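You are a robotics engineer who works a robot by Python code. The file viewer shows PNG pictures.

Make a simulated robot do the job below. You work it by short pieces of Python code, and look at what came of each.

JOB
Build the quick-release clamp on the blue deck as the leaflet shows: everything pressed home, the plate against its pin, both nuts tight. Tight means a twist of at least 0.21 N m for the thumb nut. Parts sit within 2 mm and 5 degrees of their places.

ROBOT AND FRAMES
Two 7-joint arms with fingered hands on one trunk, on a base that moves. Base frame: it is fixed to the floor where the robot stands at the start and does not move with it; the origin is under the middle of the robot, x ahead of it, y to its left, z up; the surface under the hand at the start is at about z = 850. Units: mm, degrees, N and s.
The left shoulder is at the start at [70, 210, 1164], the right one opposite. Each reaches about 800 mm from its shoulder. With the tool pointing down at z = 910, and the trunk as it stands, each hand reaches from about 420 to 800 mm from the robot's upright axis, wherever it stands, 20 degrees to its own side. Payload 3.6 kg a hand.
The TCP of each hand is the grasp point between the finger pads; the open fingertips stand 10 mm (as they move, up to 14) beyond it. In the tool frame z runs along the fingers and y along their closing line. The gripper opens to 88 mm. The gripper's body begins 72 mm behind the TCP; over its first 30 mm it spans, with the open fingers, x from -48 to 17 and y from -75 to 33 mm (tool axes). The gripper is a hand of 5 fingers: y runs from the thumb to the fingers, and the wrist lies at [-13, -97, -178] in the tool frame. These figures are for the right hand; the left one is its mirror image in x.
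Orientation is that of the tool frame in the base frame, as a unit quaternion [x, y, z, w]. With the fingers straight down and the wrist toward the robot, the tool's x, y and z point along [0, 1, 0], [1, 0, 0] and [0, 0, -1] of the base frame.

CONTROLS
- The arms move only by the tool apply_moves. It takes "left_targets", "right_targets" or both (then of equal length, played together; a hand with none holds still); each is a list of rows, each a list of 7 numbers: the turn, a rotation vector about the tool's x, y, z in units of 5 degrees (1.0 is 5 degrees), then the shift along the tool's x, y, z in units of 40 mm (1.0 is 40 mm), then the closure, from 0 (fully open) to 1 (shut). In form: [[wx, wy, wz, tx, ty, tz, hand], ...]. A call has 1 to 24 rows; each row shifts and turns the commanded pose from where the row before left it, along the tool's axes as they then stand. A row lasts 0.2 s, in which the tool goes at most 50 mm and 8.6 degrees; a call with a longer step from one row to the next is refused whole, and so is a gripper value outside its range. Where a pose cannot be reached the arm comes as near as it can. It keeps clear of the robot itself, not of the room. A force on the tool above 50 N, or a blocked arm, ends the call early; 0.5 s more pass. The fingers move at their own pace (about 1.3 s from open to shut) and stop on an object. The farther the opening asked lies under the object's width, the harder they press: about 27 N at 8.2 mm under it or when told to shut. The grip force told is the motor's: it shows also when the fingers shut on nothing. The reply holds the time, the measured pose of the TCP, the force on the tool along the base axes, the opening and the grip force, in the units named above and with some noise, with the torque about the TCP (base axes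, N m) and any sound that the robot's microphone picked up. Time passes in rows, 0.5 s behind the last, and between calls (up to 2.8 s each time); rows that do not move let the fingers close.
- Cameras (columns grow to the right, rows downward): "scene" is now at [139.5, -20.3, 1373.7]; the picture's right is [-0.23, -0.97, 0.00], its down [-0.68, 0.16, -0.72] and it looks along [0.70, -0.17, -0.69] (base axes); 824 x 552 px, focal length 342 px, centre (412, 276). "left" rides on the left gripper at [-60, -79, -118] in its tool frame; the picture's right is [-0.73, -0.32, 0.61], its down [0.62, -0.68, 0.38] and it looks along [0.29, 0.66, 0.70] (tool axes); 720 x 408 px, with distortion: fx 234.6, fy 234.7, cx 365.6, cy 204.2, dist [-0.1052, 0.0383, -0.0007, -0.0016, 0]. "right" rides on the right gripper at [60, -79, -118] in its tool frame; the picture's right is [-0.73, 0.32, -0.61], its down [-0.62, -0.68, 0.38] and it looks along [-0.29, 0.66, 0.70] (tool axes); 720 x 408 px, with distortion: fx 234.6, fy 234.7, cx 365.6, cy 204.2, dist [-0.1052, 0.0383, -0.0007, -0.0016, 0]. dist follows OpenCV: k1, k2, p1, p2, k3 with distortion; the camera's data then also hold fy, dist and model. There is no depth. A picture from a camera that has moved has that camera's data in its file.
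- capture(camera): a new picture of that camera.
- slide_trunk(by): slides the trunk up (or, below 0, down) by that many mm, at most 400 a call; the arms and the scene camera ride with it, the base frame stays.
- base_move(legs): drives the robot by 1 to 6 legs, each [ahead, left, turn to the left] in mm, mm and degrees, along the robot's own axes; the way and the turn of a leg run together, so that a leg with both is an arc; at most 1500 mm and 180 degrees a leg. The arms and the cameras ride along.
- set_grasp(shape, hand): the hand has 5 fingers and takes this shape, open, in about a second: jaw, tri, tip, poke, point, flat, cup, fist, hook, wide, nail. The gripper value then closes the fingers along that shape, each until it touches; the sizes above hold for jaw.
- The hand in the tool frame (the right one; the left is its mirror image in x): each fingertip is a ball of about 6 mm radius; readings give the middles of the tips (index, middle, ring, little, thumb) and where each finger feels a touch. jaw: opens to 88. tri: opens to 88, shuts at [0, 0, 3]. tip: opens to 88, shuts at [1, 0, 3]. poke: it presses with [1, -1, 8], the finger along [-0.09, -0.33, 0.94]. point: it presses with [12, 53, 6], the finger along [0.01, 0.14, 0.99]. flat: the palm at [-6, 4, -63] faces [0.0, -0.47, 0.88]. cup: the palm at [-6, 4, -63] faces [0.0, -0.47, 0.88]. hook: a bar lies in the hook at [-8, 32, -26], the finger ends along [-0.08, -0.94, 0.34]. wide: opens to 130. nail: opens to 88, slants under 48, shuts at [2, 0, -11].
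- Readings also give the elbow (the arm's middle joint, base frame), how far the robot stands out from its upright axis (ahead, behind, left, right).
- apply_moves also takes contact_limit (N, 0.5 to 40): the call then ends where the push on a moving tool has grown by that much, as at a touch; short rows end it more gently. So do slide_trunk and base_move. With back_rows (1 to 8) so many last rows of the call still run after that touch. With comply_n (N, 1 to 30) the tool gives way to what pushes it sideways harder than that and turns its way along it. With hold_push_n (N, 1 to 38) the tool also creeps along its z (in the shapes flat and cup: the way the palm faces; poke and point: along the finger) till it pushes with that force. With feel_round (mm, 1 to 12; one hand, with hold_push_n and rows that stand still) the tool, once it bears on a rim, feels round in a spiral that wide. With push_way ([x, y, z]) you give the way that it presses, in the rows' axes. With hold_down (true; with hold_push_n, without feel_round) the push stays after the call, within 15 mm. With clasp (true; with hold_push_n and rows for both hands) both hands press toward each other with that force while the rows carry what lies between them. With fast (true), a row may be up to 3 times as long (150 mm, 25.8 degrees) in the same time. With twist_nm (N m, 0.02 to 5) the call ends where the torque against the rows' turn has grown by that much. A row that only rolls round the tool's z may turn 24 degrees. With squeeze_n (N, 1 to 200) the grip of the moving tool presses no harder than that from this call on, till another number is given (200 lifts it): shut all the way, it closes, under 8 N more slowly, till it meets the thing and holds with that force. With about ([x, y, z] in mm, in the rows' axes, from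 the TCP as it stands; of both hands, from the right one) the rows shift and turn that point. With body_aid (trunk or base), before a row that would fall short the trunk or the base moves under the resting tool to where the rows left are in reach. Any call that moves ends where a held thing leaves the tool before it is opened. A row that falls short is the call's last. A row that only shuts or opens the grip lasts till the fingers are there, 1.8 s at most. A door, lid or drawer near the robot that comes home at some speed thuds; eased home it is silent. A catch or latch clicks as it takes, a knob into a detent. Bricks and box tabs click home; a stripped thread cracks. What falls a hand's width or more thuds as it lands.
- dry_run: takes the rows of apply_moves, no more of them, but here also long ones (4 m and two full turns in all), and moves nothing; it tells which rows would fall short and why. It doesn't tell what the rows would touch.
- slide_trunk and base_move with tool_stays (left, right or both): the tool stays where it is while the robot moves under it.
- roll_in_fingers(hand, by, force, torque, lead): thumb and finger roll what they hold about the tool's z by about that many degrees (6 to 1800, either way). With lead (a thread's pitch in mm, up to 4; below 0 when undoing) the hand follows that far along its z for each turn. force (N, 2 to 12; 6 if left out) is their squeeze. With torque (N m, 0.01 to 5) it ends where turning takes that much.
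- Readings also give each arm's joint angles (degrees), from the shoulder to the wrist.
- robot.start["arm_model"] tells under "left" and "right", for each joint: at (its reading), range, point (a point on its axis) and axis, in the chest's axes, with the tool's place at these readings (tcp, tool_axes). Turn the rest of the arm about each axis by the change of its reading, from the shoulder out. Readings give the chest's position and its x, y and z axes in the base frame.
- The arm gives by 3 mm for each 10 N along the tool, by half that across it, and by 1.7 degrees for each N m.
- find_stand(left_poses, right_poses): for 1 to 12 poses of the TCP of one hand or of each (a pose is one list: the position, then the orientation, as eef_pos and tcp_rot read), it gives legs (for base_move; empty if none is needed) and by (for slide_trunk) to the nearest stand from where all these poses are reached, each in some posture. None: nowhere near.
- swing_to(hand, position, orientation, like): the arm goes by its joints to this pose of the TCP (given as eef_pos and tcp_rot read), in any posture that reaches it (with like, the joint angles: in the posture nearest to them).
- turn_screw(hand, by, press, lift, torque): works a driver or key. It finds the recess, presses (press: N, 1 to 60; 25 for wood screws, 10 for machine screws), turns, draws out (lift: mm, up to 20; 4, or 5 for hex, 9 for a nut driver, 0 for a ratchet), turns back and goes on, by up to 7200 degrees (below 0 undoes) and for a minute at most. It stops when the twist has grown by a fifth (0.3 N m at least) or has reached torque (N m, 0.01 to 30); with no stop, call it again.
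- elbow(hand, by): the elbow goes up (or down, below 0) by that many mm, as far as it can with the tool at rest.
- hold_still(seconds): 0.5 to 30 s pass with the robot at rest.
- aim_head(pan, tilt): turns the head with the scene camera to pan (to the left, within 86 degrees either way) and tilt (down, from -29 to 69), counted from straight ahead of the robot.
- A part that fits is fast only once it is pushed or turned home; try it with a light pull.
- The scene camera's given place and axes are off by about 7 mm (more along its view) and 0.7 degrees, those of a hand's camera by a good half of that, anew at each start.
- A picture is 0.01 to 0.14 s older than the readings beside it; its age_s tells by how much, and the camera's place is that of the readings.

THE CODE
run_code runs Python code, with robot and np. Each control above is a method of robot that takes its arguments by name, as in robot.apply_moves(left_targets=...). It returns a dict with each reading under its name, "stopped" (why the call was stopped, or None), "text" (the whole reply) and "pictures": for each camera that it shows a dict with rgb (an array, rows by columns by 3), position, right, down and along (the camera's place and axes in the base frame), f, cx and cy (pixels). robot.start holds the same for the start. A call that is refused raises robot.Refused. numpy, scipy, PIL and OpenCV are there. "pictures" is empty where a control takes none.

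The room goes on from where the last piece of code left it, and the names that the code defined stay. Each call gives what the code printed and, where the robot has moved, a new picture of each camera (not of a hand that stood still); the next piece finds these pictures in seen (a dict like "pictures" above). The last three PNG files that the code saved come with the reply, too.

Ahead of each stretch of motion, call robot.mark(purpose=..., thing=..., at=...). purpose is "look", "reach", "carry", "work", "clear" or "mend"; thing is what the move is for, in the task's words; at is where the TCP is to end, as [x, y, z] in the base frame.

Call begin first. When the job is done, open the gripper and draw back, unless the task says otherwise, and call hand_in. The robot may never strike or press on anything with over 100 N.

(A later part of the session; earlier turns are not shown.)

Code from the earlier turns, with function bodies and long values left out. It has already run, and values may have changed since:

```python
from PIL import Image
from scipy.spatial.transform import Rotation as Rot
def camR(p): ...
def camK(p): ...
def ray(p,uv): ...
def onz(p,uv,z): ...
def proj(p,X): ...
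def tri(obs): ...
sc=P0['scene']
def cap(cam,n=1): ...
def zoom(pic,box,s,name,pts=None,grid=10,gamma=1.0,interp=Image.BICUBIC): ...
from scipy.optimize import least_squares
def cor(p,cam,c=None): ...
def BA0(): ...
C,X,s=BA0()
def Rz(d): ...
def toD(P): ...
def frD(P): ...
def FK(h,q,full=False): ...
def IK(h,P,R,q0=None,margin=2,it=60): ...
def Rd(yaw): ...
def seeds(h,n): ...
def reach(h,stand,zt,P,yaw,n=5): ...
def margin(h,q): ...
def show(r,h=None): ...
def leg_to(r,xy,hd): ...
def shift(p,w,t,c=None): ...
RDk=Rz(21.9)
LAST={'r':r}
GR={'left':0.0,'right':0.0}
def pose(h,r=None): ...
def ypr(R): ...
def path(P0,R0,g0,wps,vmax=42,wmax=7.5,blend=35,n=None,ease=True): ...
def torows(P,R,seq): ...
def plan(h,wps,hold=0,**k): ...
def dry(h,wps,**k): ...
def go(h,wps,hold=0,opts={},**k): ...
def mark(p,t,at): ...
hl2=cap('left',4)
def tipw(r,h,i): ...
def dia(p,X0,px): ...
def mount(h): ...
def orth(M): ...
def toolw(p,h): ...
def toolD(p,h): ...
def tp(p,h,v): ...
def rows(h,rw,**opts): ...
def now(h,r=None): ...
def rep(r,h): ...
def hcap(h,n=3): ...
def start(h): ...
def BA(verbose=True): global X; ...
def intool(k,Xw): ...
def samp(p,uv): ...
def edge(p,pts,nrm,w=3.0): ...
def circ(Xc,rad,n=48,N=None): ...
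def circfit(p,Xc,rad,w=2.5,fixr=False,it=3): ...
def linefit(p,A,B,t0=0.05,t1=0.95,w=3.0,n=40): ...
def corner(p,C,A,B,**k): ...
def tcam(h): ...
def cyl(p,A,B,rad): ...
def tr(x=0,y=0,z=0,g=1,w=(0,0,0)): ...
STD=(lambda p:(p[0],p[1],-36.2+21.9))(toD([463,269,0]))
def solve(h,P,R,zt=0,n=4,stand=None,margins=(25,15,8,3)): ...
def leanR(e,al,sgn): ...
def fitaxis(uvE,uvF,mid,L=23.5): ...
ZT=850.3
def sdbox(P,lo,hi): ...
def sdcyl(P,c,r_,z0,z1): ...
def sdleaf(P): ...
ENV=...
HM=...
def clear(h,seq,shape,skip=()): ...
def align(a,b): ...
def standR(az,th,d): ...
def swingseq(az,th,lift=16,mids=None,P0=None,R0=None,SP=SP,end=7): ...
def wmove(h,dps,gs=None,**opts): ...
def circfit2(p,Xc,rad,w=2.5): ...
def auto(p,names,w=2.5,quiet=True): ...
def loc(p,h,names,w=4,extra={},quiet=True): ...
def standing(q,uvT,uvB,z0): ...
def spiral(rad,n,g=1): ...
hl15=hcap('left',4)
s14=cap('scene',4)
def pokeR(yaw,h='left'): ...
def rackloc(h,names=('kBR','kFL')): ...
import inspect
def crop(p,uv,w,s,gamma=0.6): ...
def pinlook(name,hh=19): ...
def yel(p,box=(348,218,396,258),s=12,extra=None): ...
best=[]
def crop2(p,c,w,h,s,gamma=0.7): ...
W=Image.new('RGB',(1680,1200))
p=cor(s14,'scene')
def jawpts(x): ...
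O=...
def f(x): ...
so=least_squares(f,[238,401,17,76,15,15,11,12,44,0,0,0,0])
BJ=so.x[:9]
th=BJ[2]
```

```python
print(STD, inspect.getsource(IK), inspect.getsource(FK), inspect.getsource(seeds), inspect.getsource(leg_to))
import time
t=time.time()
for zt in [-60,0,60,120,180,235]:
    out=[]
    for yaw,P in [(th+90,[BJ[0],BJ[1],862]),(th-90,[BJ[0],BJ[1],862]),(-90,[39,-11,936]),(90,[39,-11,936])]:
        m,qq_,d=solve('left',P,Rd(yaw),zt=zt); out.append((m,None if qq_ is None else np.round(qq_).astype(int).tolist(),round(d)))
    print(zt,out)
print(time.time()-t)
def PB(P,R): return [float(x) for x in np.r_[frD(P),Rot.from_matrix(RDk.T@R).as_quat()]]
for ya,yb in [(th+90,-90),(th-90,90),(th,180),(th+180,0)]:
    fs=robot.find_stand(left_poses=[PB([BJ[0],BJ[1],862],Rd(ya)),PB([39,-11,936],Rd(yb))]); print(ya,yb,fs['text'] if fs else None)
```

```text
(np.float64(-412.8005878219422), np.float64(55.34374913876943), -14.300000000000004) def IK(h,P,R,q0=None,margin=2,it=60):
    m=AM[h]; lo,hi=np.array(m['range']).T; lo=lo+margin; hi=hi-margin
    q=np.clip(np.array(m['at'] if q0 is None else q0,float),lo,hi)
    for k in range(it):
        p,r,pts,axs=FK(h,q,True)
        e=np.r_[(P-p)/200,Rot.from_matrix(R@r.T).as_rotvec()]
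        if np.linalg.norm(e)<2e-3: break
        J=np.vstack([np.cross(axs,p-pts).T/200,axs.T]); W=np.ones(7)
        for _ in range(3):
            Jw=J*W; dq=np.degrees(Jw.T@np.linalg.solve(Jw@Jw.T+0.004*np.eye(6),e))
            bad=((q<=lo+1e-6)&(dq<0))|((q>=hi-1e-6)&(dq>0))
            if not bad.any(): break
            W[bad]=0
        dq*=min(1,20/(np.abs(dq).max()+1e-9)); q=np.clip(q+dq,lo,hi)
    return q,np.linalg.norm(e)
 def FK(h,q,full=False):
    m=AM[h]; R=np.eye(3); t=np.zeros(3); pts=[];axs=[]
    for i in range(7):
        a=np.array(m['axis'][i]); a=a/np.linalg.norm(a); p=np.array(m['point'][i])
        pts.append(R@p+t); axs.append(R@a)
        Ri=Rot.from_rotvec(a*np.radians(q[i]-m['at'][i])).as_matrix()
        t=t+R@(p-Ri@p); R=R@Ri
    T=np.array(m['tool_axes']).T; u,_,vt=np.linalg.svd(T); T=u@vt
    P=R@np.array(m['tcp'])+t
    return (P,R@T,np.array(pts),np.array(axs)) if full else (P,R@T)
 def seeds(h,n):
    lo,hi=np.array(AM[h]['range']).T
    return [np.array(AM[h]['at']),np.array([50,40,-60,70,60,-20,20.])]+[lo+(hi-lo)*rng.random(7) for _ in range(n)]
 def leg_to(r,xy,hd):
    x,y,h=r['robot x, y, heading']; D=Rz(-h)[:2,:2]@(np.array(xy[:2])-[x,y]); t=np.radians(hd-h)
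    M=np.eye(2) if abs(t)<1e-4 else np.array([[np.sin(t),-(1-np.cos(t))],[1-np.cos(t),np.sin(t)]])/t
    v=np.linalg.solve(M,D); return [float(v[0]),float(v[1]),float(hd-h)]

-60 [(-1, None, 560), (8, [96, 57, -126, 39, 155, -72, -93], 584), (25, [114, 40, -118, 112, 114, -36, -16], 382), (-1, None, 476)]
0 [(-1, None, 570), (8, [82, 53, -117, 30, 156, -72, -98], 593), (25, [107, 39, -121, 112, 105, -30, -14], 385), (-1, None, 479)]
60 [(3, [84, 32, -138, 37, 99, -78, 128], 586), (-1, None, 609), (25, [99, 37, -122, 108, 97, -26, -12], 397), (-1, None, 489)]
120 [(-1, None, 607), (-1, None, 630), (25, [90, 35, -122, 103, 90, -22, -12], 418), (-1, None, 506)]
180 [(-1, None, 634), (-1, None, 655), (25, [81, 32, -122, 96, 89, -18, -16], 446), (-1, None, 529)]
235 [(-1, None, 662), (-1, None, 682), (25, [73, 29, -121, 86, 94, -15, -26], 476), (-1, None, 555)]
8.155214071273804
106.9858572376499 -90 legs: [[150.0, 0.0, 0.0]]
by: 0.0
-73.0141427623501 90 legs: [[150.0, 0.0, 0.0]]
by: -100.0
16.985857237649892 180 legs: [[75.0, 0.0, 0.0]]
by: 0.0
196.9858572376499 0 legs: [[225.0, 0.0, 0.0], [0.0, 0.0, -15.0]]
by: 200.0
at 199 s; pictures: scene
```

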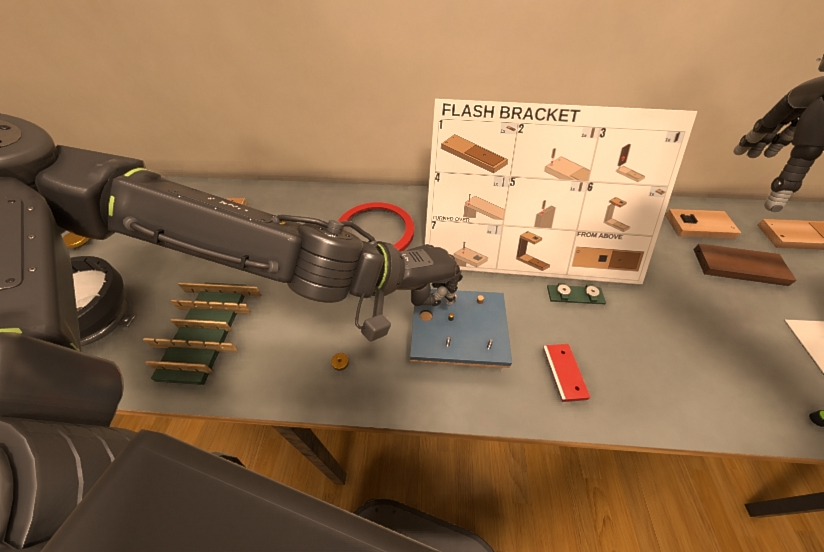

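```python
def Ry_(d): return Rot.from_rotvec([0,np.radians(d),0]).as_matrix()
def Rx_(d): return Rot.from_rotvec([np.radians(d),0,0]).as_matrix()
def IKD(h,P,R,q0,zt=0,margin=3,stand=None):
    a0,b0,hd=stand or STD
    return IK(h,Rz(-hd)@(np.array(P,float)-[a0,b0,1164+zt]),Rz(-hd)@R,q0,margin=margin,it=80)
q0=np.array([84,32,-138,37,99,-78,128.])
print((Rd(107)@Ry_(-8))[:,2])
for ln in [0,-4,-6,-8,-10,-14]:
    out=[]
    for zt in [0,30,60,90]:
        res=None
        for mg in (15,10,7,4,2):
            q,e=IKD('left',[BJ[0],BJ[1],862],Rd(th+90)@Ry_(ln),q0,zt,mg)
            if e<3e-3: res=(mg,np.round(q).astype(int).tolist()); break
        out.append(res)
    print(ln,out)
P,R=now('left')
for ln in [0,-6,-10]:
    seq=[([120,200,990],Rd(10),0),([BJ[0],BJ[1],920],Rd(th+90)@Ry_(ln),0),([BJ[0],BJ[1],862],Rd(th+90)@Ry_(ln),0)]
    dry('left',seq)
```

```text
[ 0.13  0.04 -0.99]
0 [None, (2, [91, 34, -143, 43, 101, -79, 130]), (4, [85, 32, -142, 37, 102, -77, 128]), (4, [77, 28, -137, 26, 101, -76, 124])]
-4 [(2, [98, 38, -144, 54, 95, -79, 137]), (4, [93, 37, -142, 50, 95, -77, 137]), (4, [87, 35, -140, 45, 96, -75, 136]), (7, [81, 32, -140, 37, 98, -73, 134])]
-6 [(2, [99, 39, -143, 57, 92, -79, 140]), (4, [94, 38, -142, 53, 93, -76, 140]), (7, [88, 36, -140, 48, 93, -74, 139]), (7, [83, 33, -140, 41, 95, -71, 138])]
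-8 [(2, [100, 40, -143, 60, 91, -77, 143]), (4, [95, 38, -143, 56, 91, -75, 143]), (7, [89, 37, -140, 51, 90, -73, 143]), (7, [84, 34, -140, 45, 92, -70, 142])]
-10 [(4, [101, 41, -143, 62, 88, -77, 146]), (4, [96, 39, -143, 59, 89, -74, 147]), (7, [90, 38, -140, 54, 88, -72, 146]), (10, [84, 36, -137, 48, 87, -70, 145])]
-14 [(4, [102, 42, -143, 67, 84, -76, 152]), (7, [96, 42, -140, 63, 82, -74, 153]), (7, [91, 40, -140, 59, 83, -71, 153]), (10, [85, 38, -137, 53, 82, -69, 152])]
25 rows
left hand would fall short: row 20, 21, 22 (row 20: joint 3, 6 at its end (1 is at the shoulder); short by 6.0 mm and 3.0 degrees; another posture of the arm reaches the last pose; with body_aid the robot looks for a place from which the rows are in reach)
left fingertips at the last pose, as now bent (base frame): [[1199.0, 347.0, 860.0], [1189.0, 346.0, 901.0], [1176.0, 344.0, 908.0], [1166.0, 344.0, 914.0], [1202.0, 345.0, 897.0]]
25 rows
every row is in reach
left fingertips at the last pose, as now bent (base frame): [[1200.0, 347.0, 861.0], [1185.0, 346.0, 900.0], [1171.0, 344.0, 906.0], [1161.0, 344.0, 911.0], [1199.0, 345.0, 897.0]]
25 rows
every row is in reach
left fingertips at the last pose, as now bent (base frame): [[1200.0, 347.0, 861.0], [1182.0, 346.0, 899.0], [1168.0, 344.0, 904.0], [1157.0, 344.0, 908.0], [1196.0, 345.0, 897.0]]
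at 199 s; pictures: scene
```

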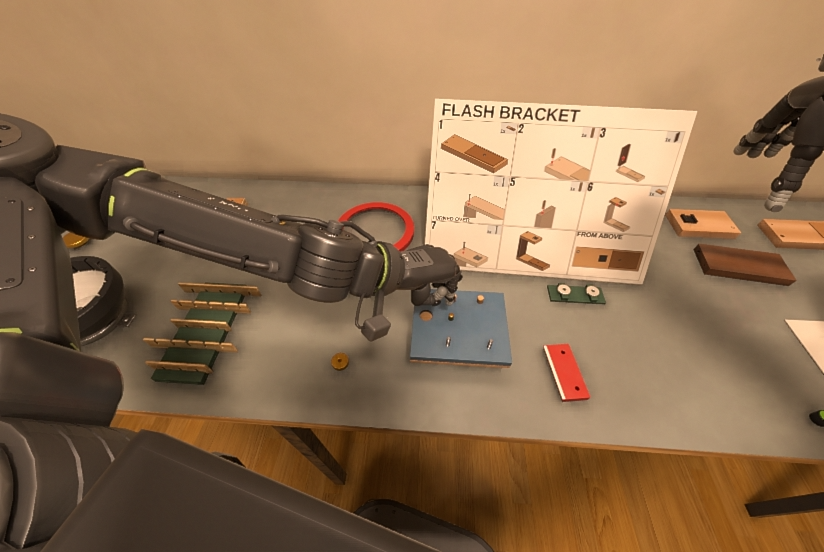

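```python
Rb=Rd(th+90)@Ry_(-4)
Pb=np.array([BJ[0],BJ[1],861.5])
mark('reach','brown jaw',Pb+[0,0,40])
r=robot.slide_trunk(by=55); rep(r,'left'); print(r['chest position'])
r=robot.set_grasp(shape='tri',hand='left'); GR['left']=0; LAST['r']=r
seq=[([130,225,985],Rd(25),0),(Pb+[0,0,42],Rb,0)]
d=dry('left',seq,wmax=8.2,vmax=46,blend=80)
if 'every row' in d['text']:
    r=go('left',seq,wmax=8.2,vmax=46,blend=80); print(toD(r['left_elbow']),r['left_fingertips'])
```

```text
[left] t=200.1 P [   6.33   21.42 1019.81] ypr [-57.13 -19.3   -5.56] (± [-0.03 -1.08  0.49] ) F [-0.26  0.65  0.7 ] T [0.01 0.   0.03] gap 0.0 gf 0.2 q [ 103   59 -121  139   24  -33   76] tips [-2.1, -0.5, 1.9] [-4.9, -2.7, -34.1]
[463.4, 268.9, 1224.2]
22 rows
every row is in reach
left fingertips at the last pose, as now bent (base frame): [[1207.0, 393.0, 900.0], [1194.0, 396.0, 899.0], [1172.0, 344.0, 948.0], [1161.0, 344.0, 954.0], [1193.0, 299.0, 902.0]]
[left] t=206.9 P [238.67 401.65 902.82] ypr [106.88   0.19  -3.89] (± [0.67 0.14 0.68] ) F [-0.31 -0.56 -0.3 ] T [-0.   -0.02  0.  ] gap 87.7 gf 0.1 q [  94   41 -134   55   87  -81  138] tips [-6.7, 48.7, 2.3] [0.5, -49.5, 1.3]
   left joints allow a turn about the tool's z of : [110.0, -10.0]
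[ -12.09  361.28 1218.  ] [[-6.7, 48.7, 2.3], [7.2, 50.2, 2.0], [21.1, -5.8, -46.0], [30.0, -6.7, -51.9], [0.5, -49.5, 1.3]]
at 207 s; pictures: scene, right, left
```

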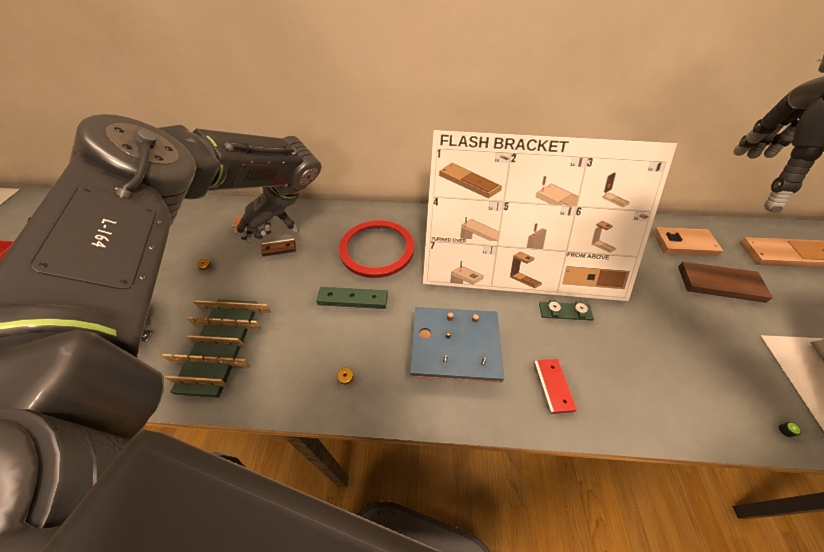

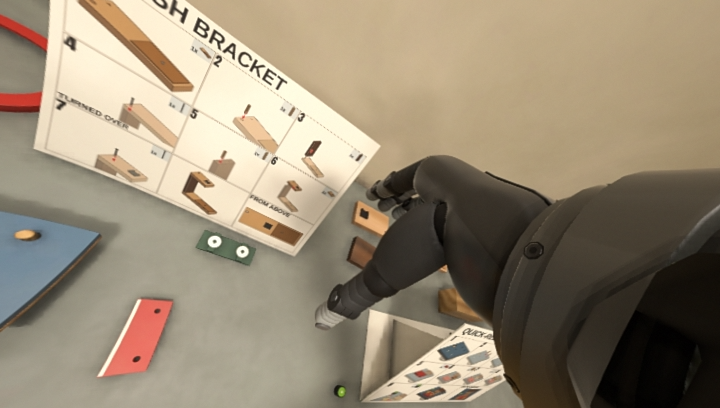

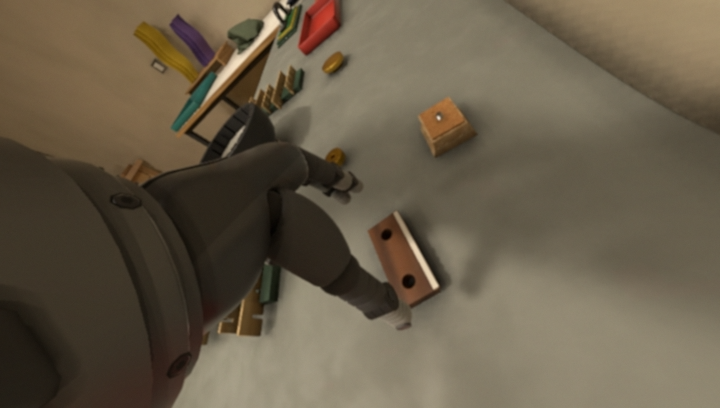

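```python
hb1=hcap('left',8); qb1=cor(hb1,'left'); sb1=cap('scene',8); qsb1=cor(sb1,'scene')
M=jawpts(BJ)
zoom(qb1,(355,200,455,320),10,'a.png',gamma=0.6,pts=[proj(qb1,frD(M[k])) for k in M])
zoom(qb1,(405,85,490,165),14,'b.png',gamma=0.7)
zoom(qsb1,(190,205,310,275),12,'c.png',gamma=0.7,pts=[proj(qsb1,frD(M[k])) for k in M])
```

```text
at 207 s; pictures: a.png, b.png, c.png
```

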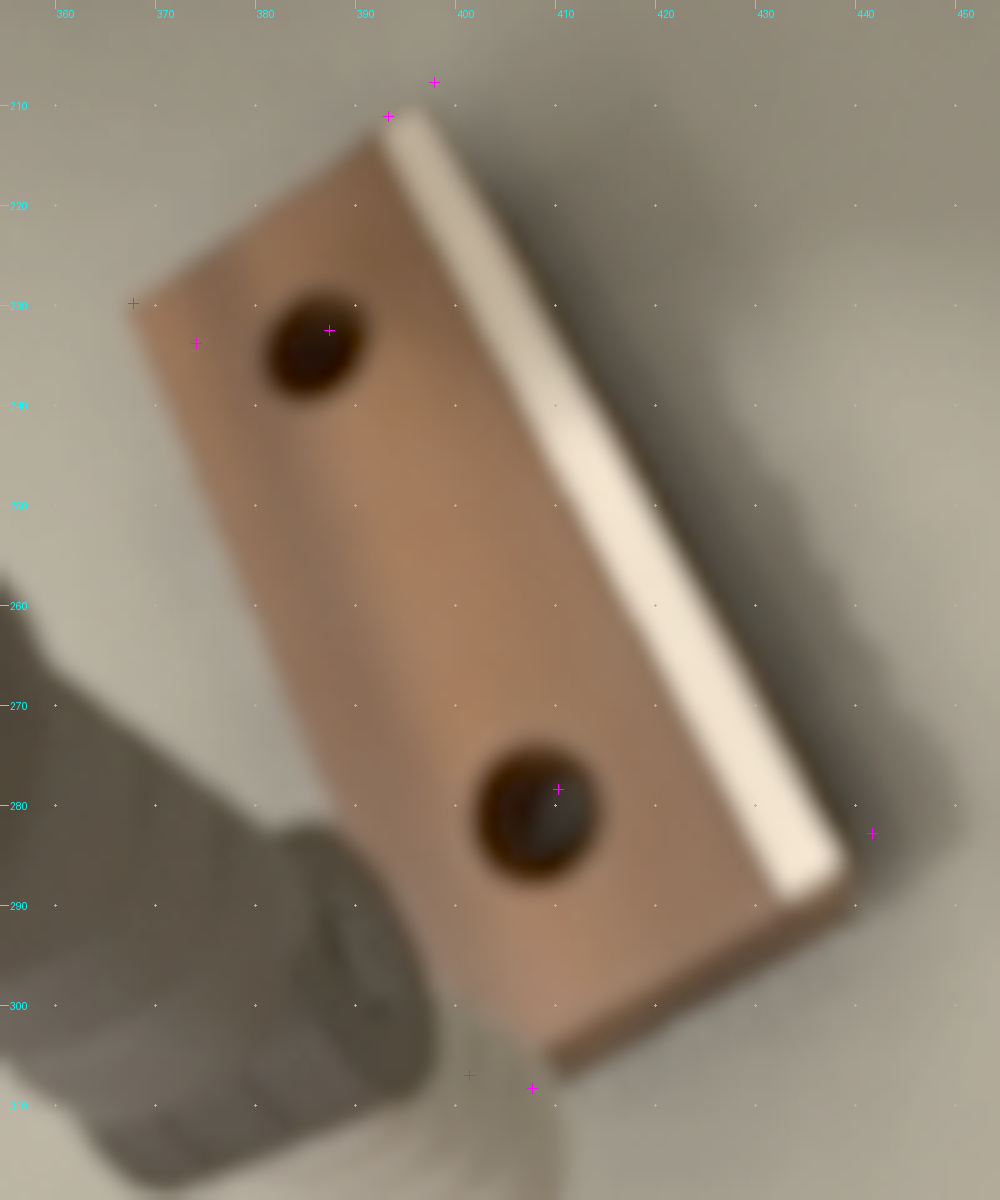

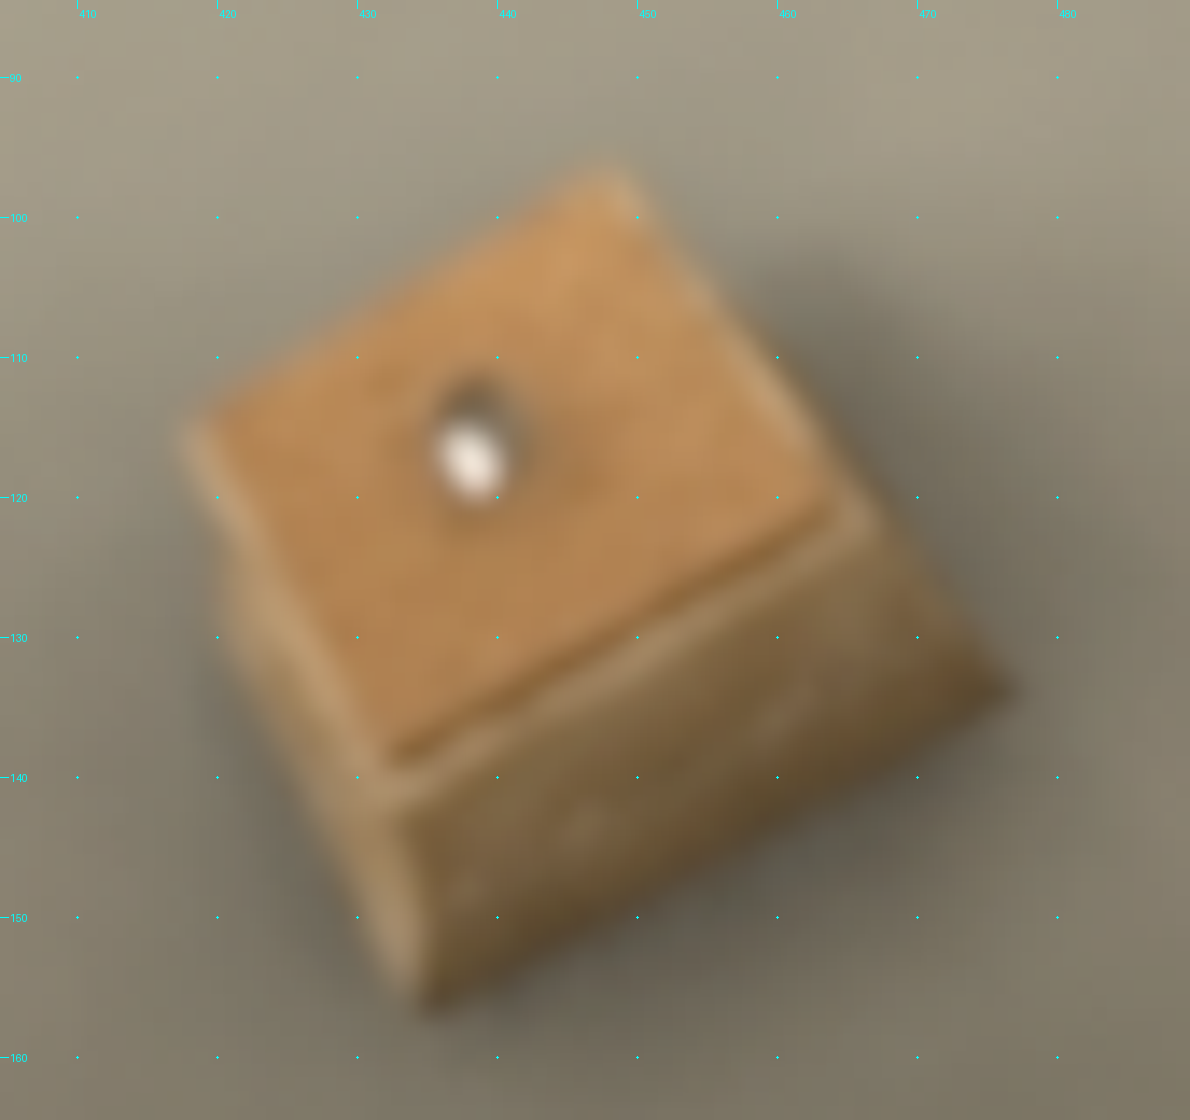

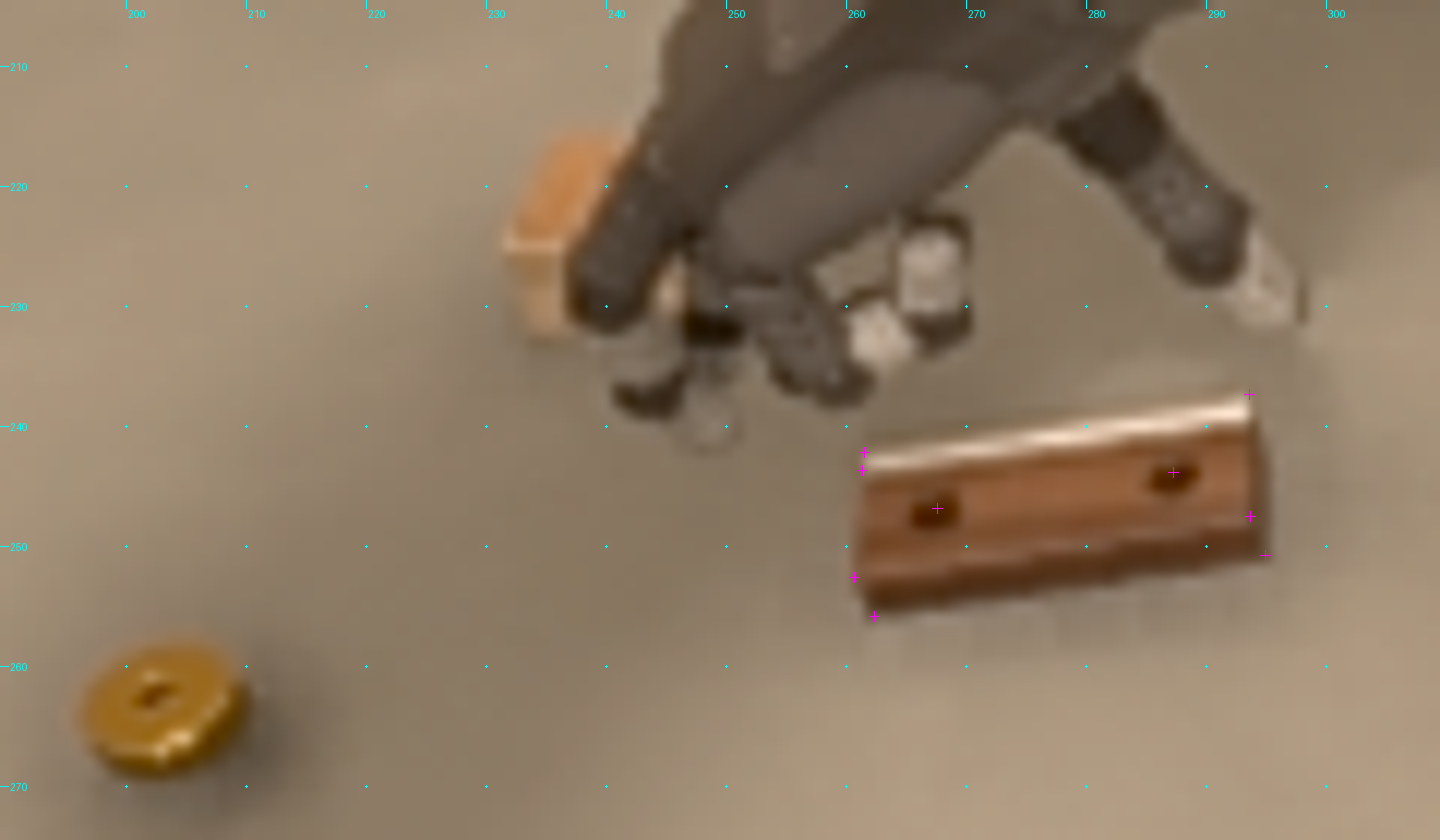

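```python
def jawpts(x):
    a,b,th,L,Wb,Wl,Wi,H,hs=x
    u=np.array([np.cos(np.radians(th)),np.sin(np.radians(th)),0]); v=np.array([-u[1],u[0],0]); c=np.array([a,b,ZT]); z=np.array([0,0,1.])
    return {'nLt':c-Wb*u+L/2*v+H*z,'nLb':c-Wb*u+L/2*v,'nRt':c-Wb*u-L/2*v+H*z,'nRb':c-Wb*u-L/2*v,'lL':c+Wl*u+L/2*v+H*z,'lR':c+Wl*u-L/2*v+H*z,'iL':c+Wi*u+L/2*v+H*z,'iR':c+Wi*u-L/2*v+H*z,'A':c+hs/2*v+H*z,'B':c-hs/2*v+H*z}
O=O[:2]+[(qb1,{'A':(386.0,234.1),'B':(408.1,280.9),'nLt':(366.7,230.5),'iL':(392.0,212.6),'lL':(396.4,209.8),'lR':(439.3,285.8),'iR':(433.3,290.0)})]
def f(x):
    M=jawpts(x[:9]); sh=np.r_[x[9:13],0,0]
    return np.r_[np.concatenate([(proj(p,frD(M[k]))[0]-uv+sh[2*i:2*i+2])*(2 if i==2 else 1) for i,(p,o) in enumerate(O) for k,uv in o.items()]),(x[8]-44)*5,x[9:]*0.3]
so=least_squares(f,np.r_[BJ,0,0,0,0]); print(so.x,np.abs(so.fun).max()); BJ=so.x[:9]
P,R=toolD(hb1,'left'); print(P,ypr(R))
for k,uv in [('A',(386.0,234.1)),('B',(408.1,280.9))]:
    print(k,circfit(qb1,frD(jawpts(BJ)[k]),5.1,2.5)[::2], toD(onz(qb1,uv,ZT+BJ[7])))
```

```text
[238.79 401.25  16.45  72.96  14.73  18.2   13.34  11.09  44.01  -0.59  -0.26  -0.96   0.31] 1.0441348424319687
[238.67 401.65 902.82] [106.84   0.2   -3.88]
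A (array([386.02, 234.14]), np.float64(4.875758364325691)) [232.62 422.45 861.39]
B (array([408.11, 280.88]), np.float64(5.082189207031133)) [244.94 380.09 861.39]
at 207 s; pictures: none, as the robot has not moved
```

```python
Rb=Rd(BJ[2]+90)@Ry_(-4); Pb=np.array([BJ[0],BJ[1],861.5])
d=dry('left',[(Pb+[0,0,5],Rb,0.07),(Pb+[0,0,-3],Rb,0.07)])
mark('reach','brown jaw',Pb)
r=go('left',[(Pb+[0,0,5],Rb,0.07)],vmax=25)
P,R=now('left')
r=wmove('left',[[Pb[0]-P[0],Pb[1]-P[1],-1.5*k] for k in range(1,7)],contact_limit=2); print(r['left_fingertips'])
```

```text
3 rows
every row is in reach
left fingertips at the last pose, as now bent (base frame): [[1208.0, 396.0, 858.0], [1194.0, 398.0, 856.0], [1172.0, 344.0, 904.0], [1162.0, 343.0, 909.0], [1192.0, 298.0, 859.0]]
[left] t=208.2 P [238.61 401.61 866.6 ] ypr [106.91   0.15  -3.93] (± [0.  0.1 0.7] ) F [ 0.13 -0.59  1.2 ] T [ 0.   -0.03 -0.02] gap 80.9 gf 0.1 q [  88   38 -135   49   90  -77  138] tips [-6.8, 45.5, 2.4] [-0.5, -47.5, 2.2]
   left joints allow a turn about the tool's z of : [110.0, -10.0]
[left] t=210.1 P [239.89 399.84 860.02] ypr [106.82   0.1   -3.98] (± [0.2  0.09 0.38] ) F [-0.58  0.63 -0.5 ] T [0.   0.   0.01] gap 80.9 gf 0.1 q [  87   37 -135   48   90  -77  138] tips [-6.8, 45.5, 2.4] [-0.5, -47.5, 2.2]
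STOPPED: stopped in row 6 (left hand): the force on the tool changed by as much as was asked; the commanded pose now lies on the row's line, as far along as the tool got
   left_touch : [None, [10.8, 49.6, 9.9], None, None, None]
   left joints allow a turn about the tool's z of : [110.0, -10.0]
[[-6.8, 45.5, 2.4], [6.8, 47.4, 3.2], [21.1, -5.8, -46.0], [31.5, -7.1, -51.5], [-0.5, -47.5, 2.2]]
at 210 s; pictures: scene, left
```

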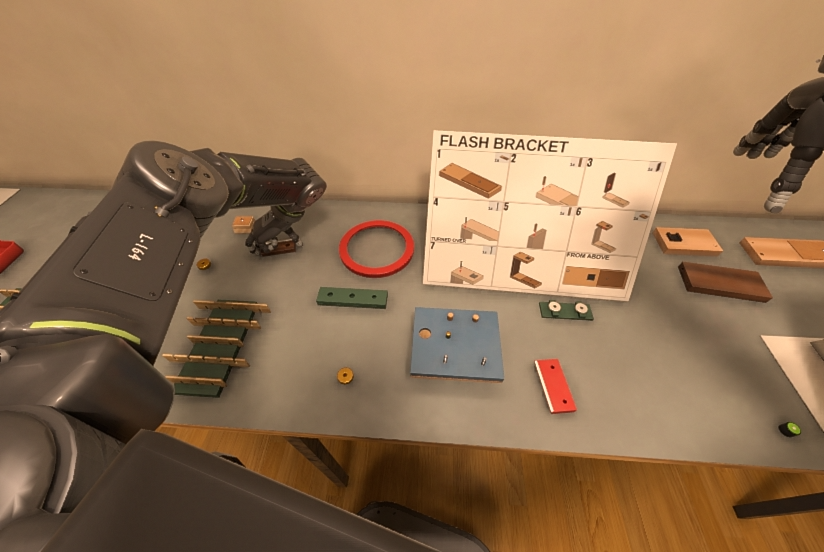

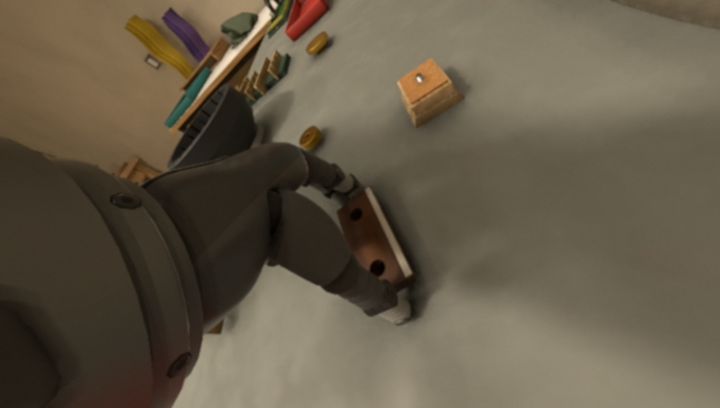

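```python
hb2=hcap('left',8); qb2=cor(hb2,'left')
r=rows('left',[tr(z=-0.4,g=0.12),tr(g=1)],squeeze_n=7); print(r['left_fingertips'])
hb3=hcap('left',8); qb3=cor(hb3,'left')
M=jawpts(BJ)
zoom(qb2,(320,160,430,330),7,'a.png',gamma=0.5,pts=[proj(qb2,frD(M[k])) for k in M])
zoom(qb3,(320,160,430,330),7,'b.png',gamma=0.5,pts=[proj(qb3,frD(M[k])) for k in M])
```

```text
[left] t=211.3 P [239.45 400.45 860.11] ypr [106.85   0.16  -3.99] (± [-0.3  -1.12  0.99] ) F [-0.63 -0.04  0.  ] T [0.02 0.01 0.  ] gap 75.9 gf 7.0 q [  87   37 -135   48   90  -77  138] tips [-7.7, 42.7, 3.8] [-0.9, -43.5, 3.1]
   left_touch : [None, [7.9, 35.8, 3.7], None, None, [0.3, -39.4, -1.3]]
   left joints allow a turn about the tool's z of : [110.0, -10.0]
[[-7.7, 42.7, 3.8], [7.3, 39.9, 2.8], [21.1, -5.8, -46.0], [31.5, -7.1, -51.5], [-0.9, -43.5, 3.1]]
at 211 s; pictures: scene, left, a.png, b.png
```

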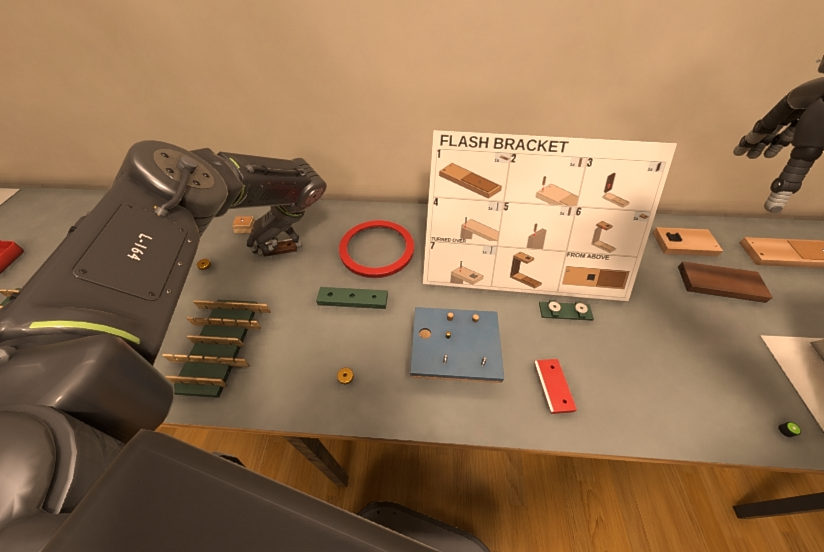

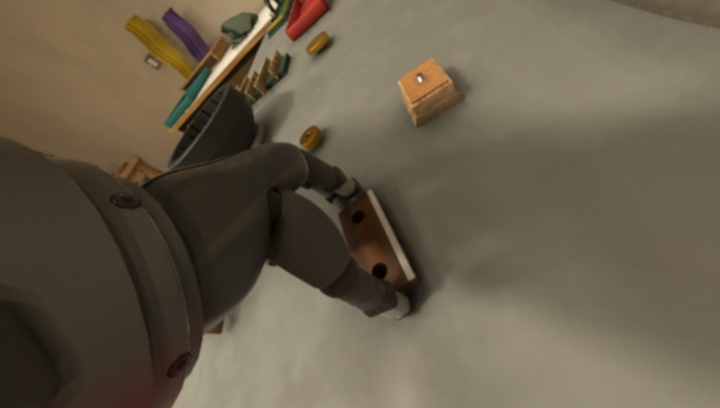

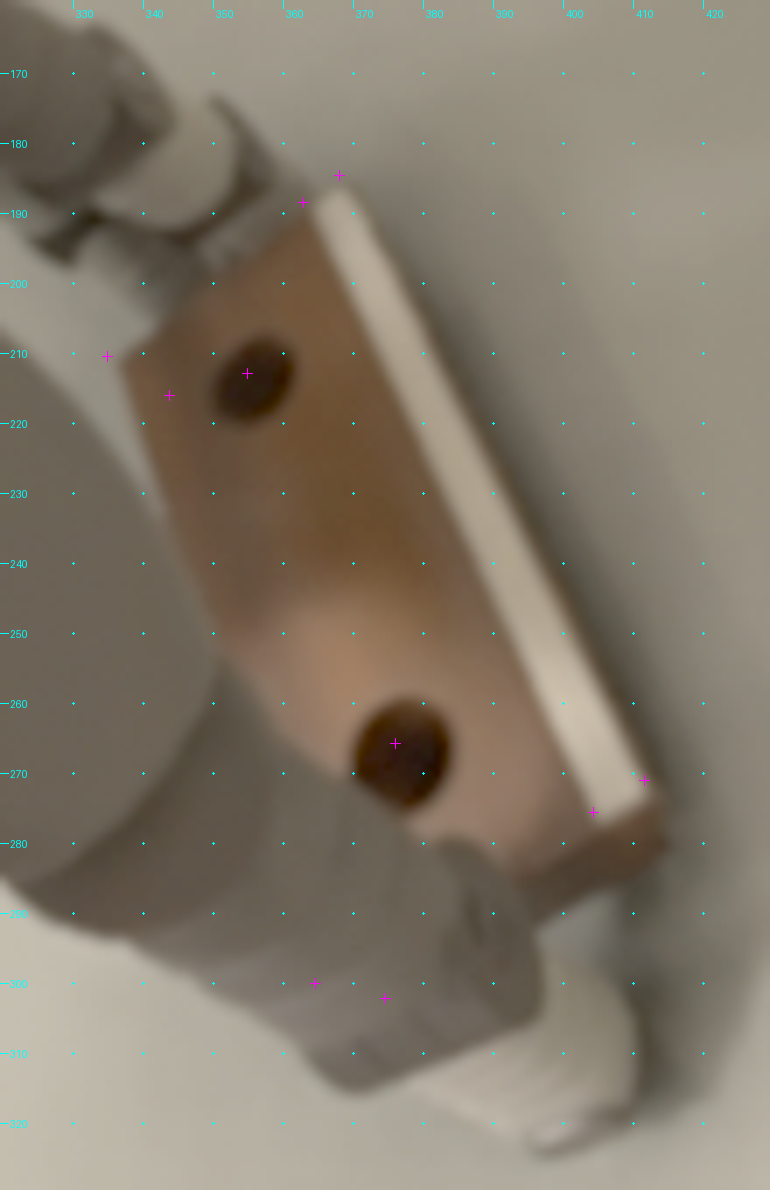

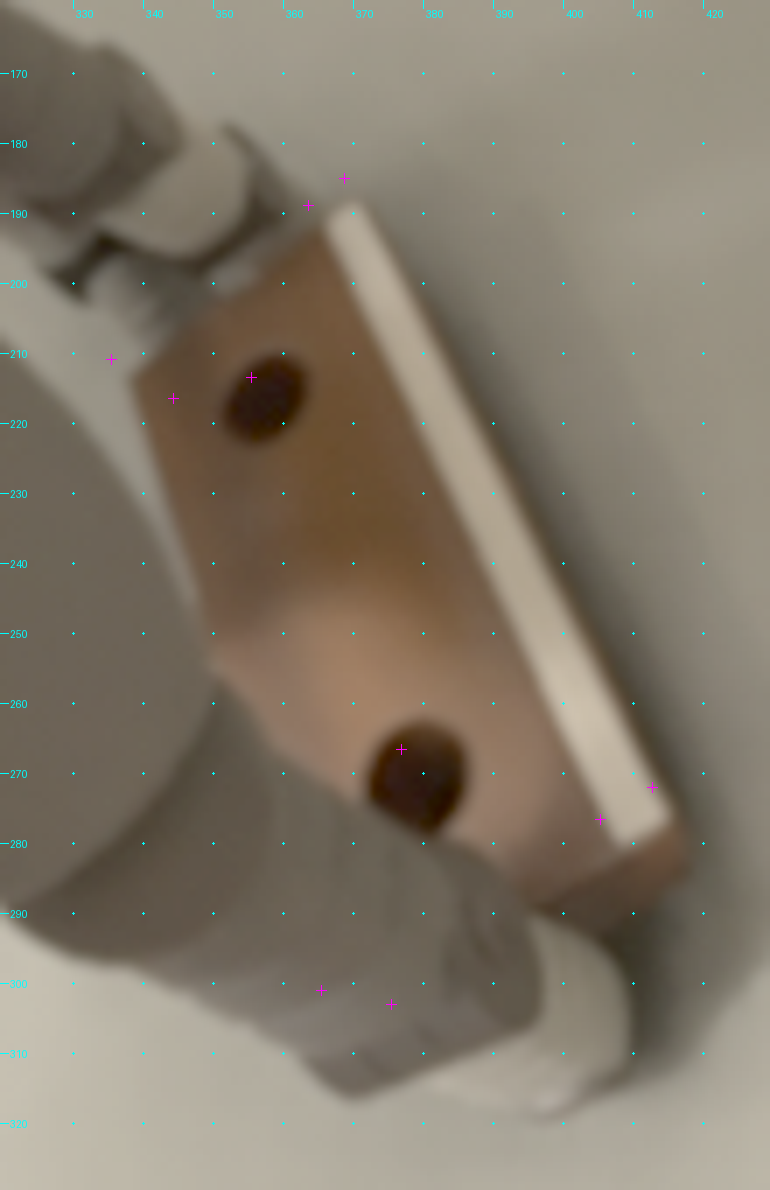

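```python
mark('carry','brown jaw',[39,-11,950])
r=wmove('left',[[0,0,4],[0,0,12],[0,0,22]]); print(r['left_fingertips'])
hb4=hcap('left',8); qb4=cor(hb4,'left')
zoom(qb4,(320,160,430,330),7,'a.png',gamma=0.5)
```

```text
[left] t=212.4 P [238.1  401.39 882.74] ypr [106.84   0.14  -3.97] (± [-0.02  0.32  0.96] ) F [ 0.09  0.04 -0.2 ] T [-0.    0.01  0.01] gap 75.4 gf 6.8 q [  91   40 -135   52   89  -79  139] tips [-7.4, 42.2, 4.5] [0.2, -42.1, 3.1]
   left_touch : [[-7.3, 36.2, 0.6], [7.0, 36.2, 2.9], None, None, [0.9, -37.4, -0.3]]
   left joints allow a turn about the tool's z of : [110.0, -10.0]
[[-7.4, 42.2, 4.5], [7.3, 39.9, 2.8], [21.1, -5.5, -53.6], [31.6, -6.0, -57.7], [0.2, -42.1, 3.1]]
at 212 s; pictures: scene, left, a.png
```

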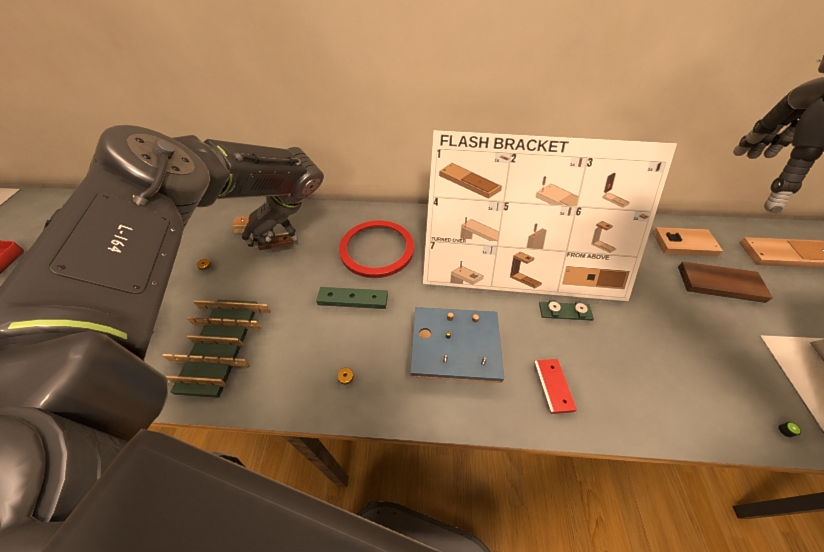

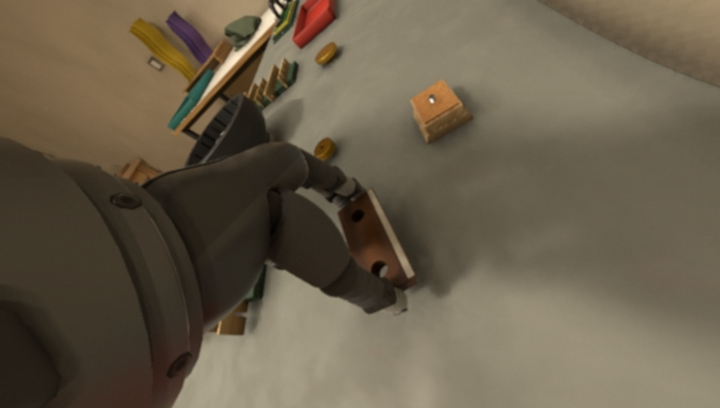

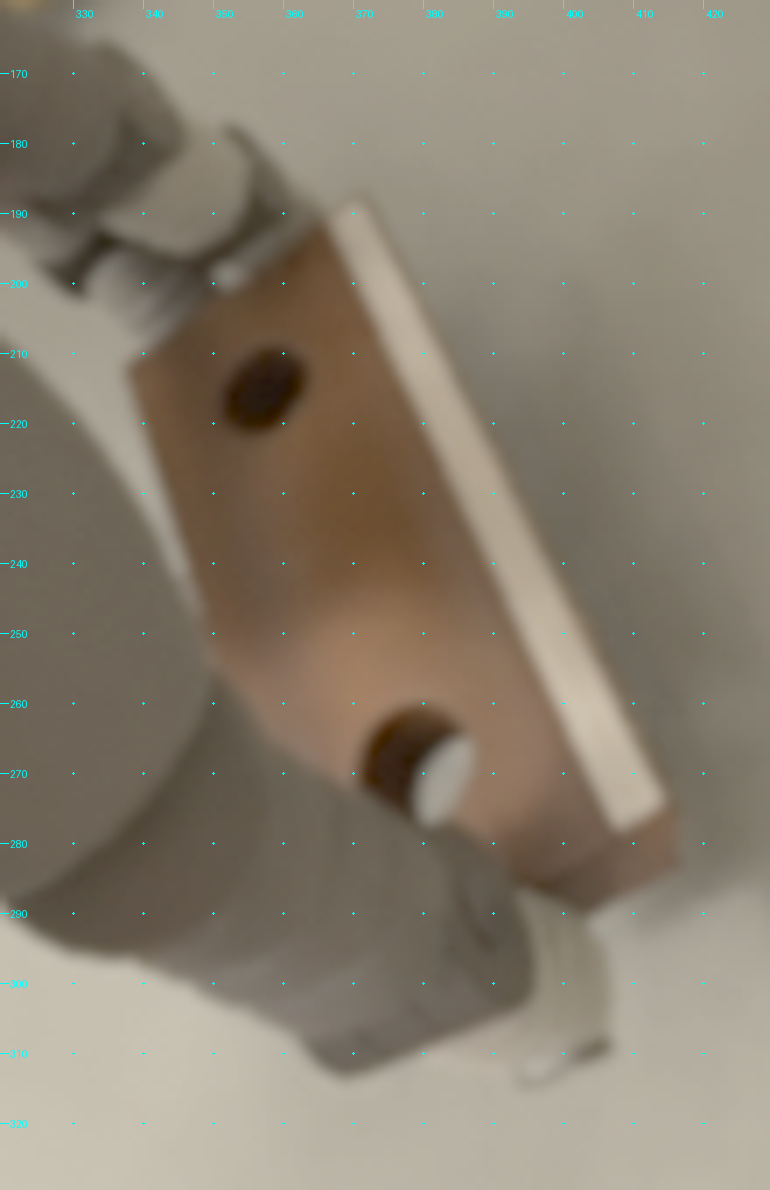

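```python
Rp=Rd(-89.2)@Ry_(-4)
seq=[([205,330,945],Rd(80)@Ry_(-4),1),([120,170,985],Rd(0)@Ry_(-4),1),([41,-5,968],Rp,1),([39,-10.5,955],Rp,1)]
rw,sq=plan('left',seq,wmax=8.0,vmax=44,blend=60); print(len(rw)); clear('left',sq,'tri')
d=dry('left',seq,wmax=8.0,vmax=44,blend=60)
if 'every row' in d['text']:
    r=go('left',seq,wmax=8.0,vmax=44,blend=60); print(toD(r['left_elbow']),r['left_fingertips'])
```

```text
26
clearance {'dow2': (10.6, 25, (7, 10, 3))}
26 rows
every row is in reach
left fingertips at the last pose, as now bent (base frame): [[835.0, 3.0, 949.0], [849.0, 0.0, 950.0], [882.0, 36.0, 1005.0], [892.0, 33.0, 1009.0], [872.0, 79.0, 950.0]]
[left] t=219.3 P [ 38.12  -8.97 951.86] ypr [-89.44   0.42  -3.9 ] (± [-0.5  -0.35  0.94] ) F [-0.33 -0.24 -0.9 ] T [-0.    0.01  0.01] gap 74.9 gf 7.3 q [  98   39 -118  108  103  -31  -16] tips [-7.3, 42.2, 5.4] [0.2, -42.1, 3.1]
   left_touch : [[-7.1, 36.8, 1.2], [7.8, 35.8, 3.4], None, None, [-0.4, -37.6, 1.4]]
   left joints allow a turn about the tool's z of : [90.0, 0.0]
[  -5.74  346.81 1248.6 ] [[-7.3, 42.2, 5.4], [7.1, 40.7, 3.9], [20.9, -4.3, -54.5], [31.3, -3.5, -59.1], [0.2, -42.1, 3.1]]
at 219 s; pictures: scene, left
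```

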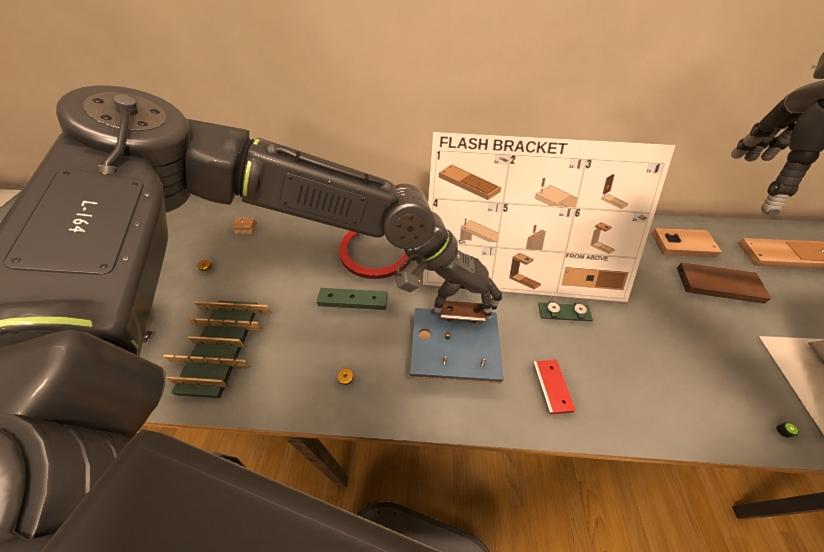

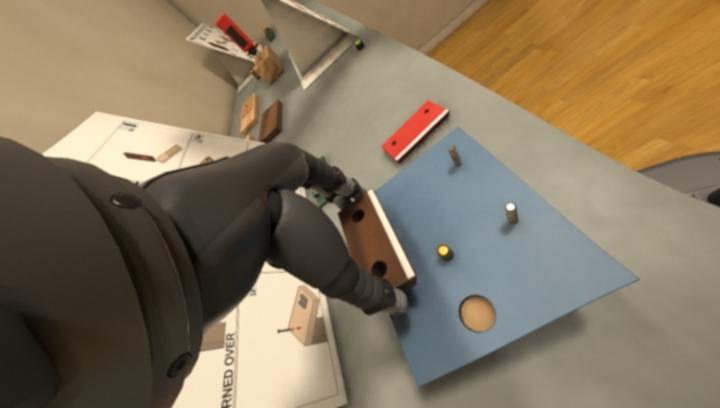

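```python
hb5=hcap('left',8); qb5,P,R=loc(hb5,'left',['pk','rA','rB','FR','FL','BL'],quiet=False); print(P,ypr(R))
sb5=cap('scene',8); qsb5=loc(sb5,'scene',['pk','rA','rB','FR','FL','BL','w1','w2'],quiet=False)[0]
zoom(qb5,(320,160,430,330),7,'a.png',gamma=0.5)
zoom(qsb5,(425,280,510,345),14,'b.png',gamma=0.7)
```

```text
pk [-0.39  1.47] r 10.23 e 0.04
rA [-0.2   0.11] r 2.94 e 0.07
rB [-0.2  -0.08] r 2.82 e 0.02
FR [0.13 0.44]
FL [ 0.18 -0.2 ]
BL [ 0.16 -0.33]
loc ['pk', 'rA', 'rB', 'FR', 'FL', 'BL'] shift [-0.43 -0.71  0.16] res 0.49
[ 37.6   -9.77 952.04] [-89.5   0.4  -3.9]
pk [-0.12 -0.38] r 10.16 e 0.05
rA [-0.07 -0.07] r 3.03 e 0.09
rB [ 0.15 -0.  ] r 2.98 e 0.10
FR [-0.04  0.13]
FL [-0.01  0.18]
BL [-0.06  0.86]
w1 [-0.1   0.08] r 11.46 e 0.09
w2 [ 0.01 -0.04] r 11.31 e 0.10
loc ['pk', 'rA', 'rB', 'FR', 'FL', 'BL', 'w1', 'w2'] shift [ 0.13 -0.08 -0.02] res 0.23
at 219 s; pictures: a.png, b.png
```

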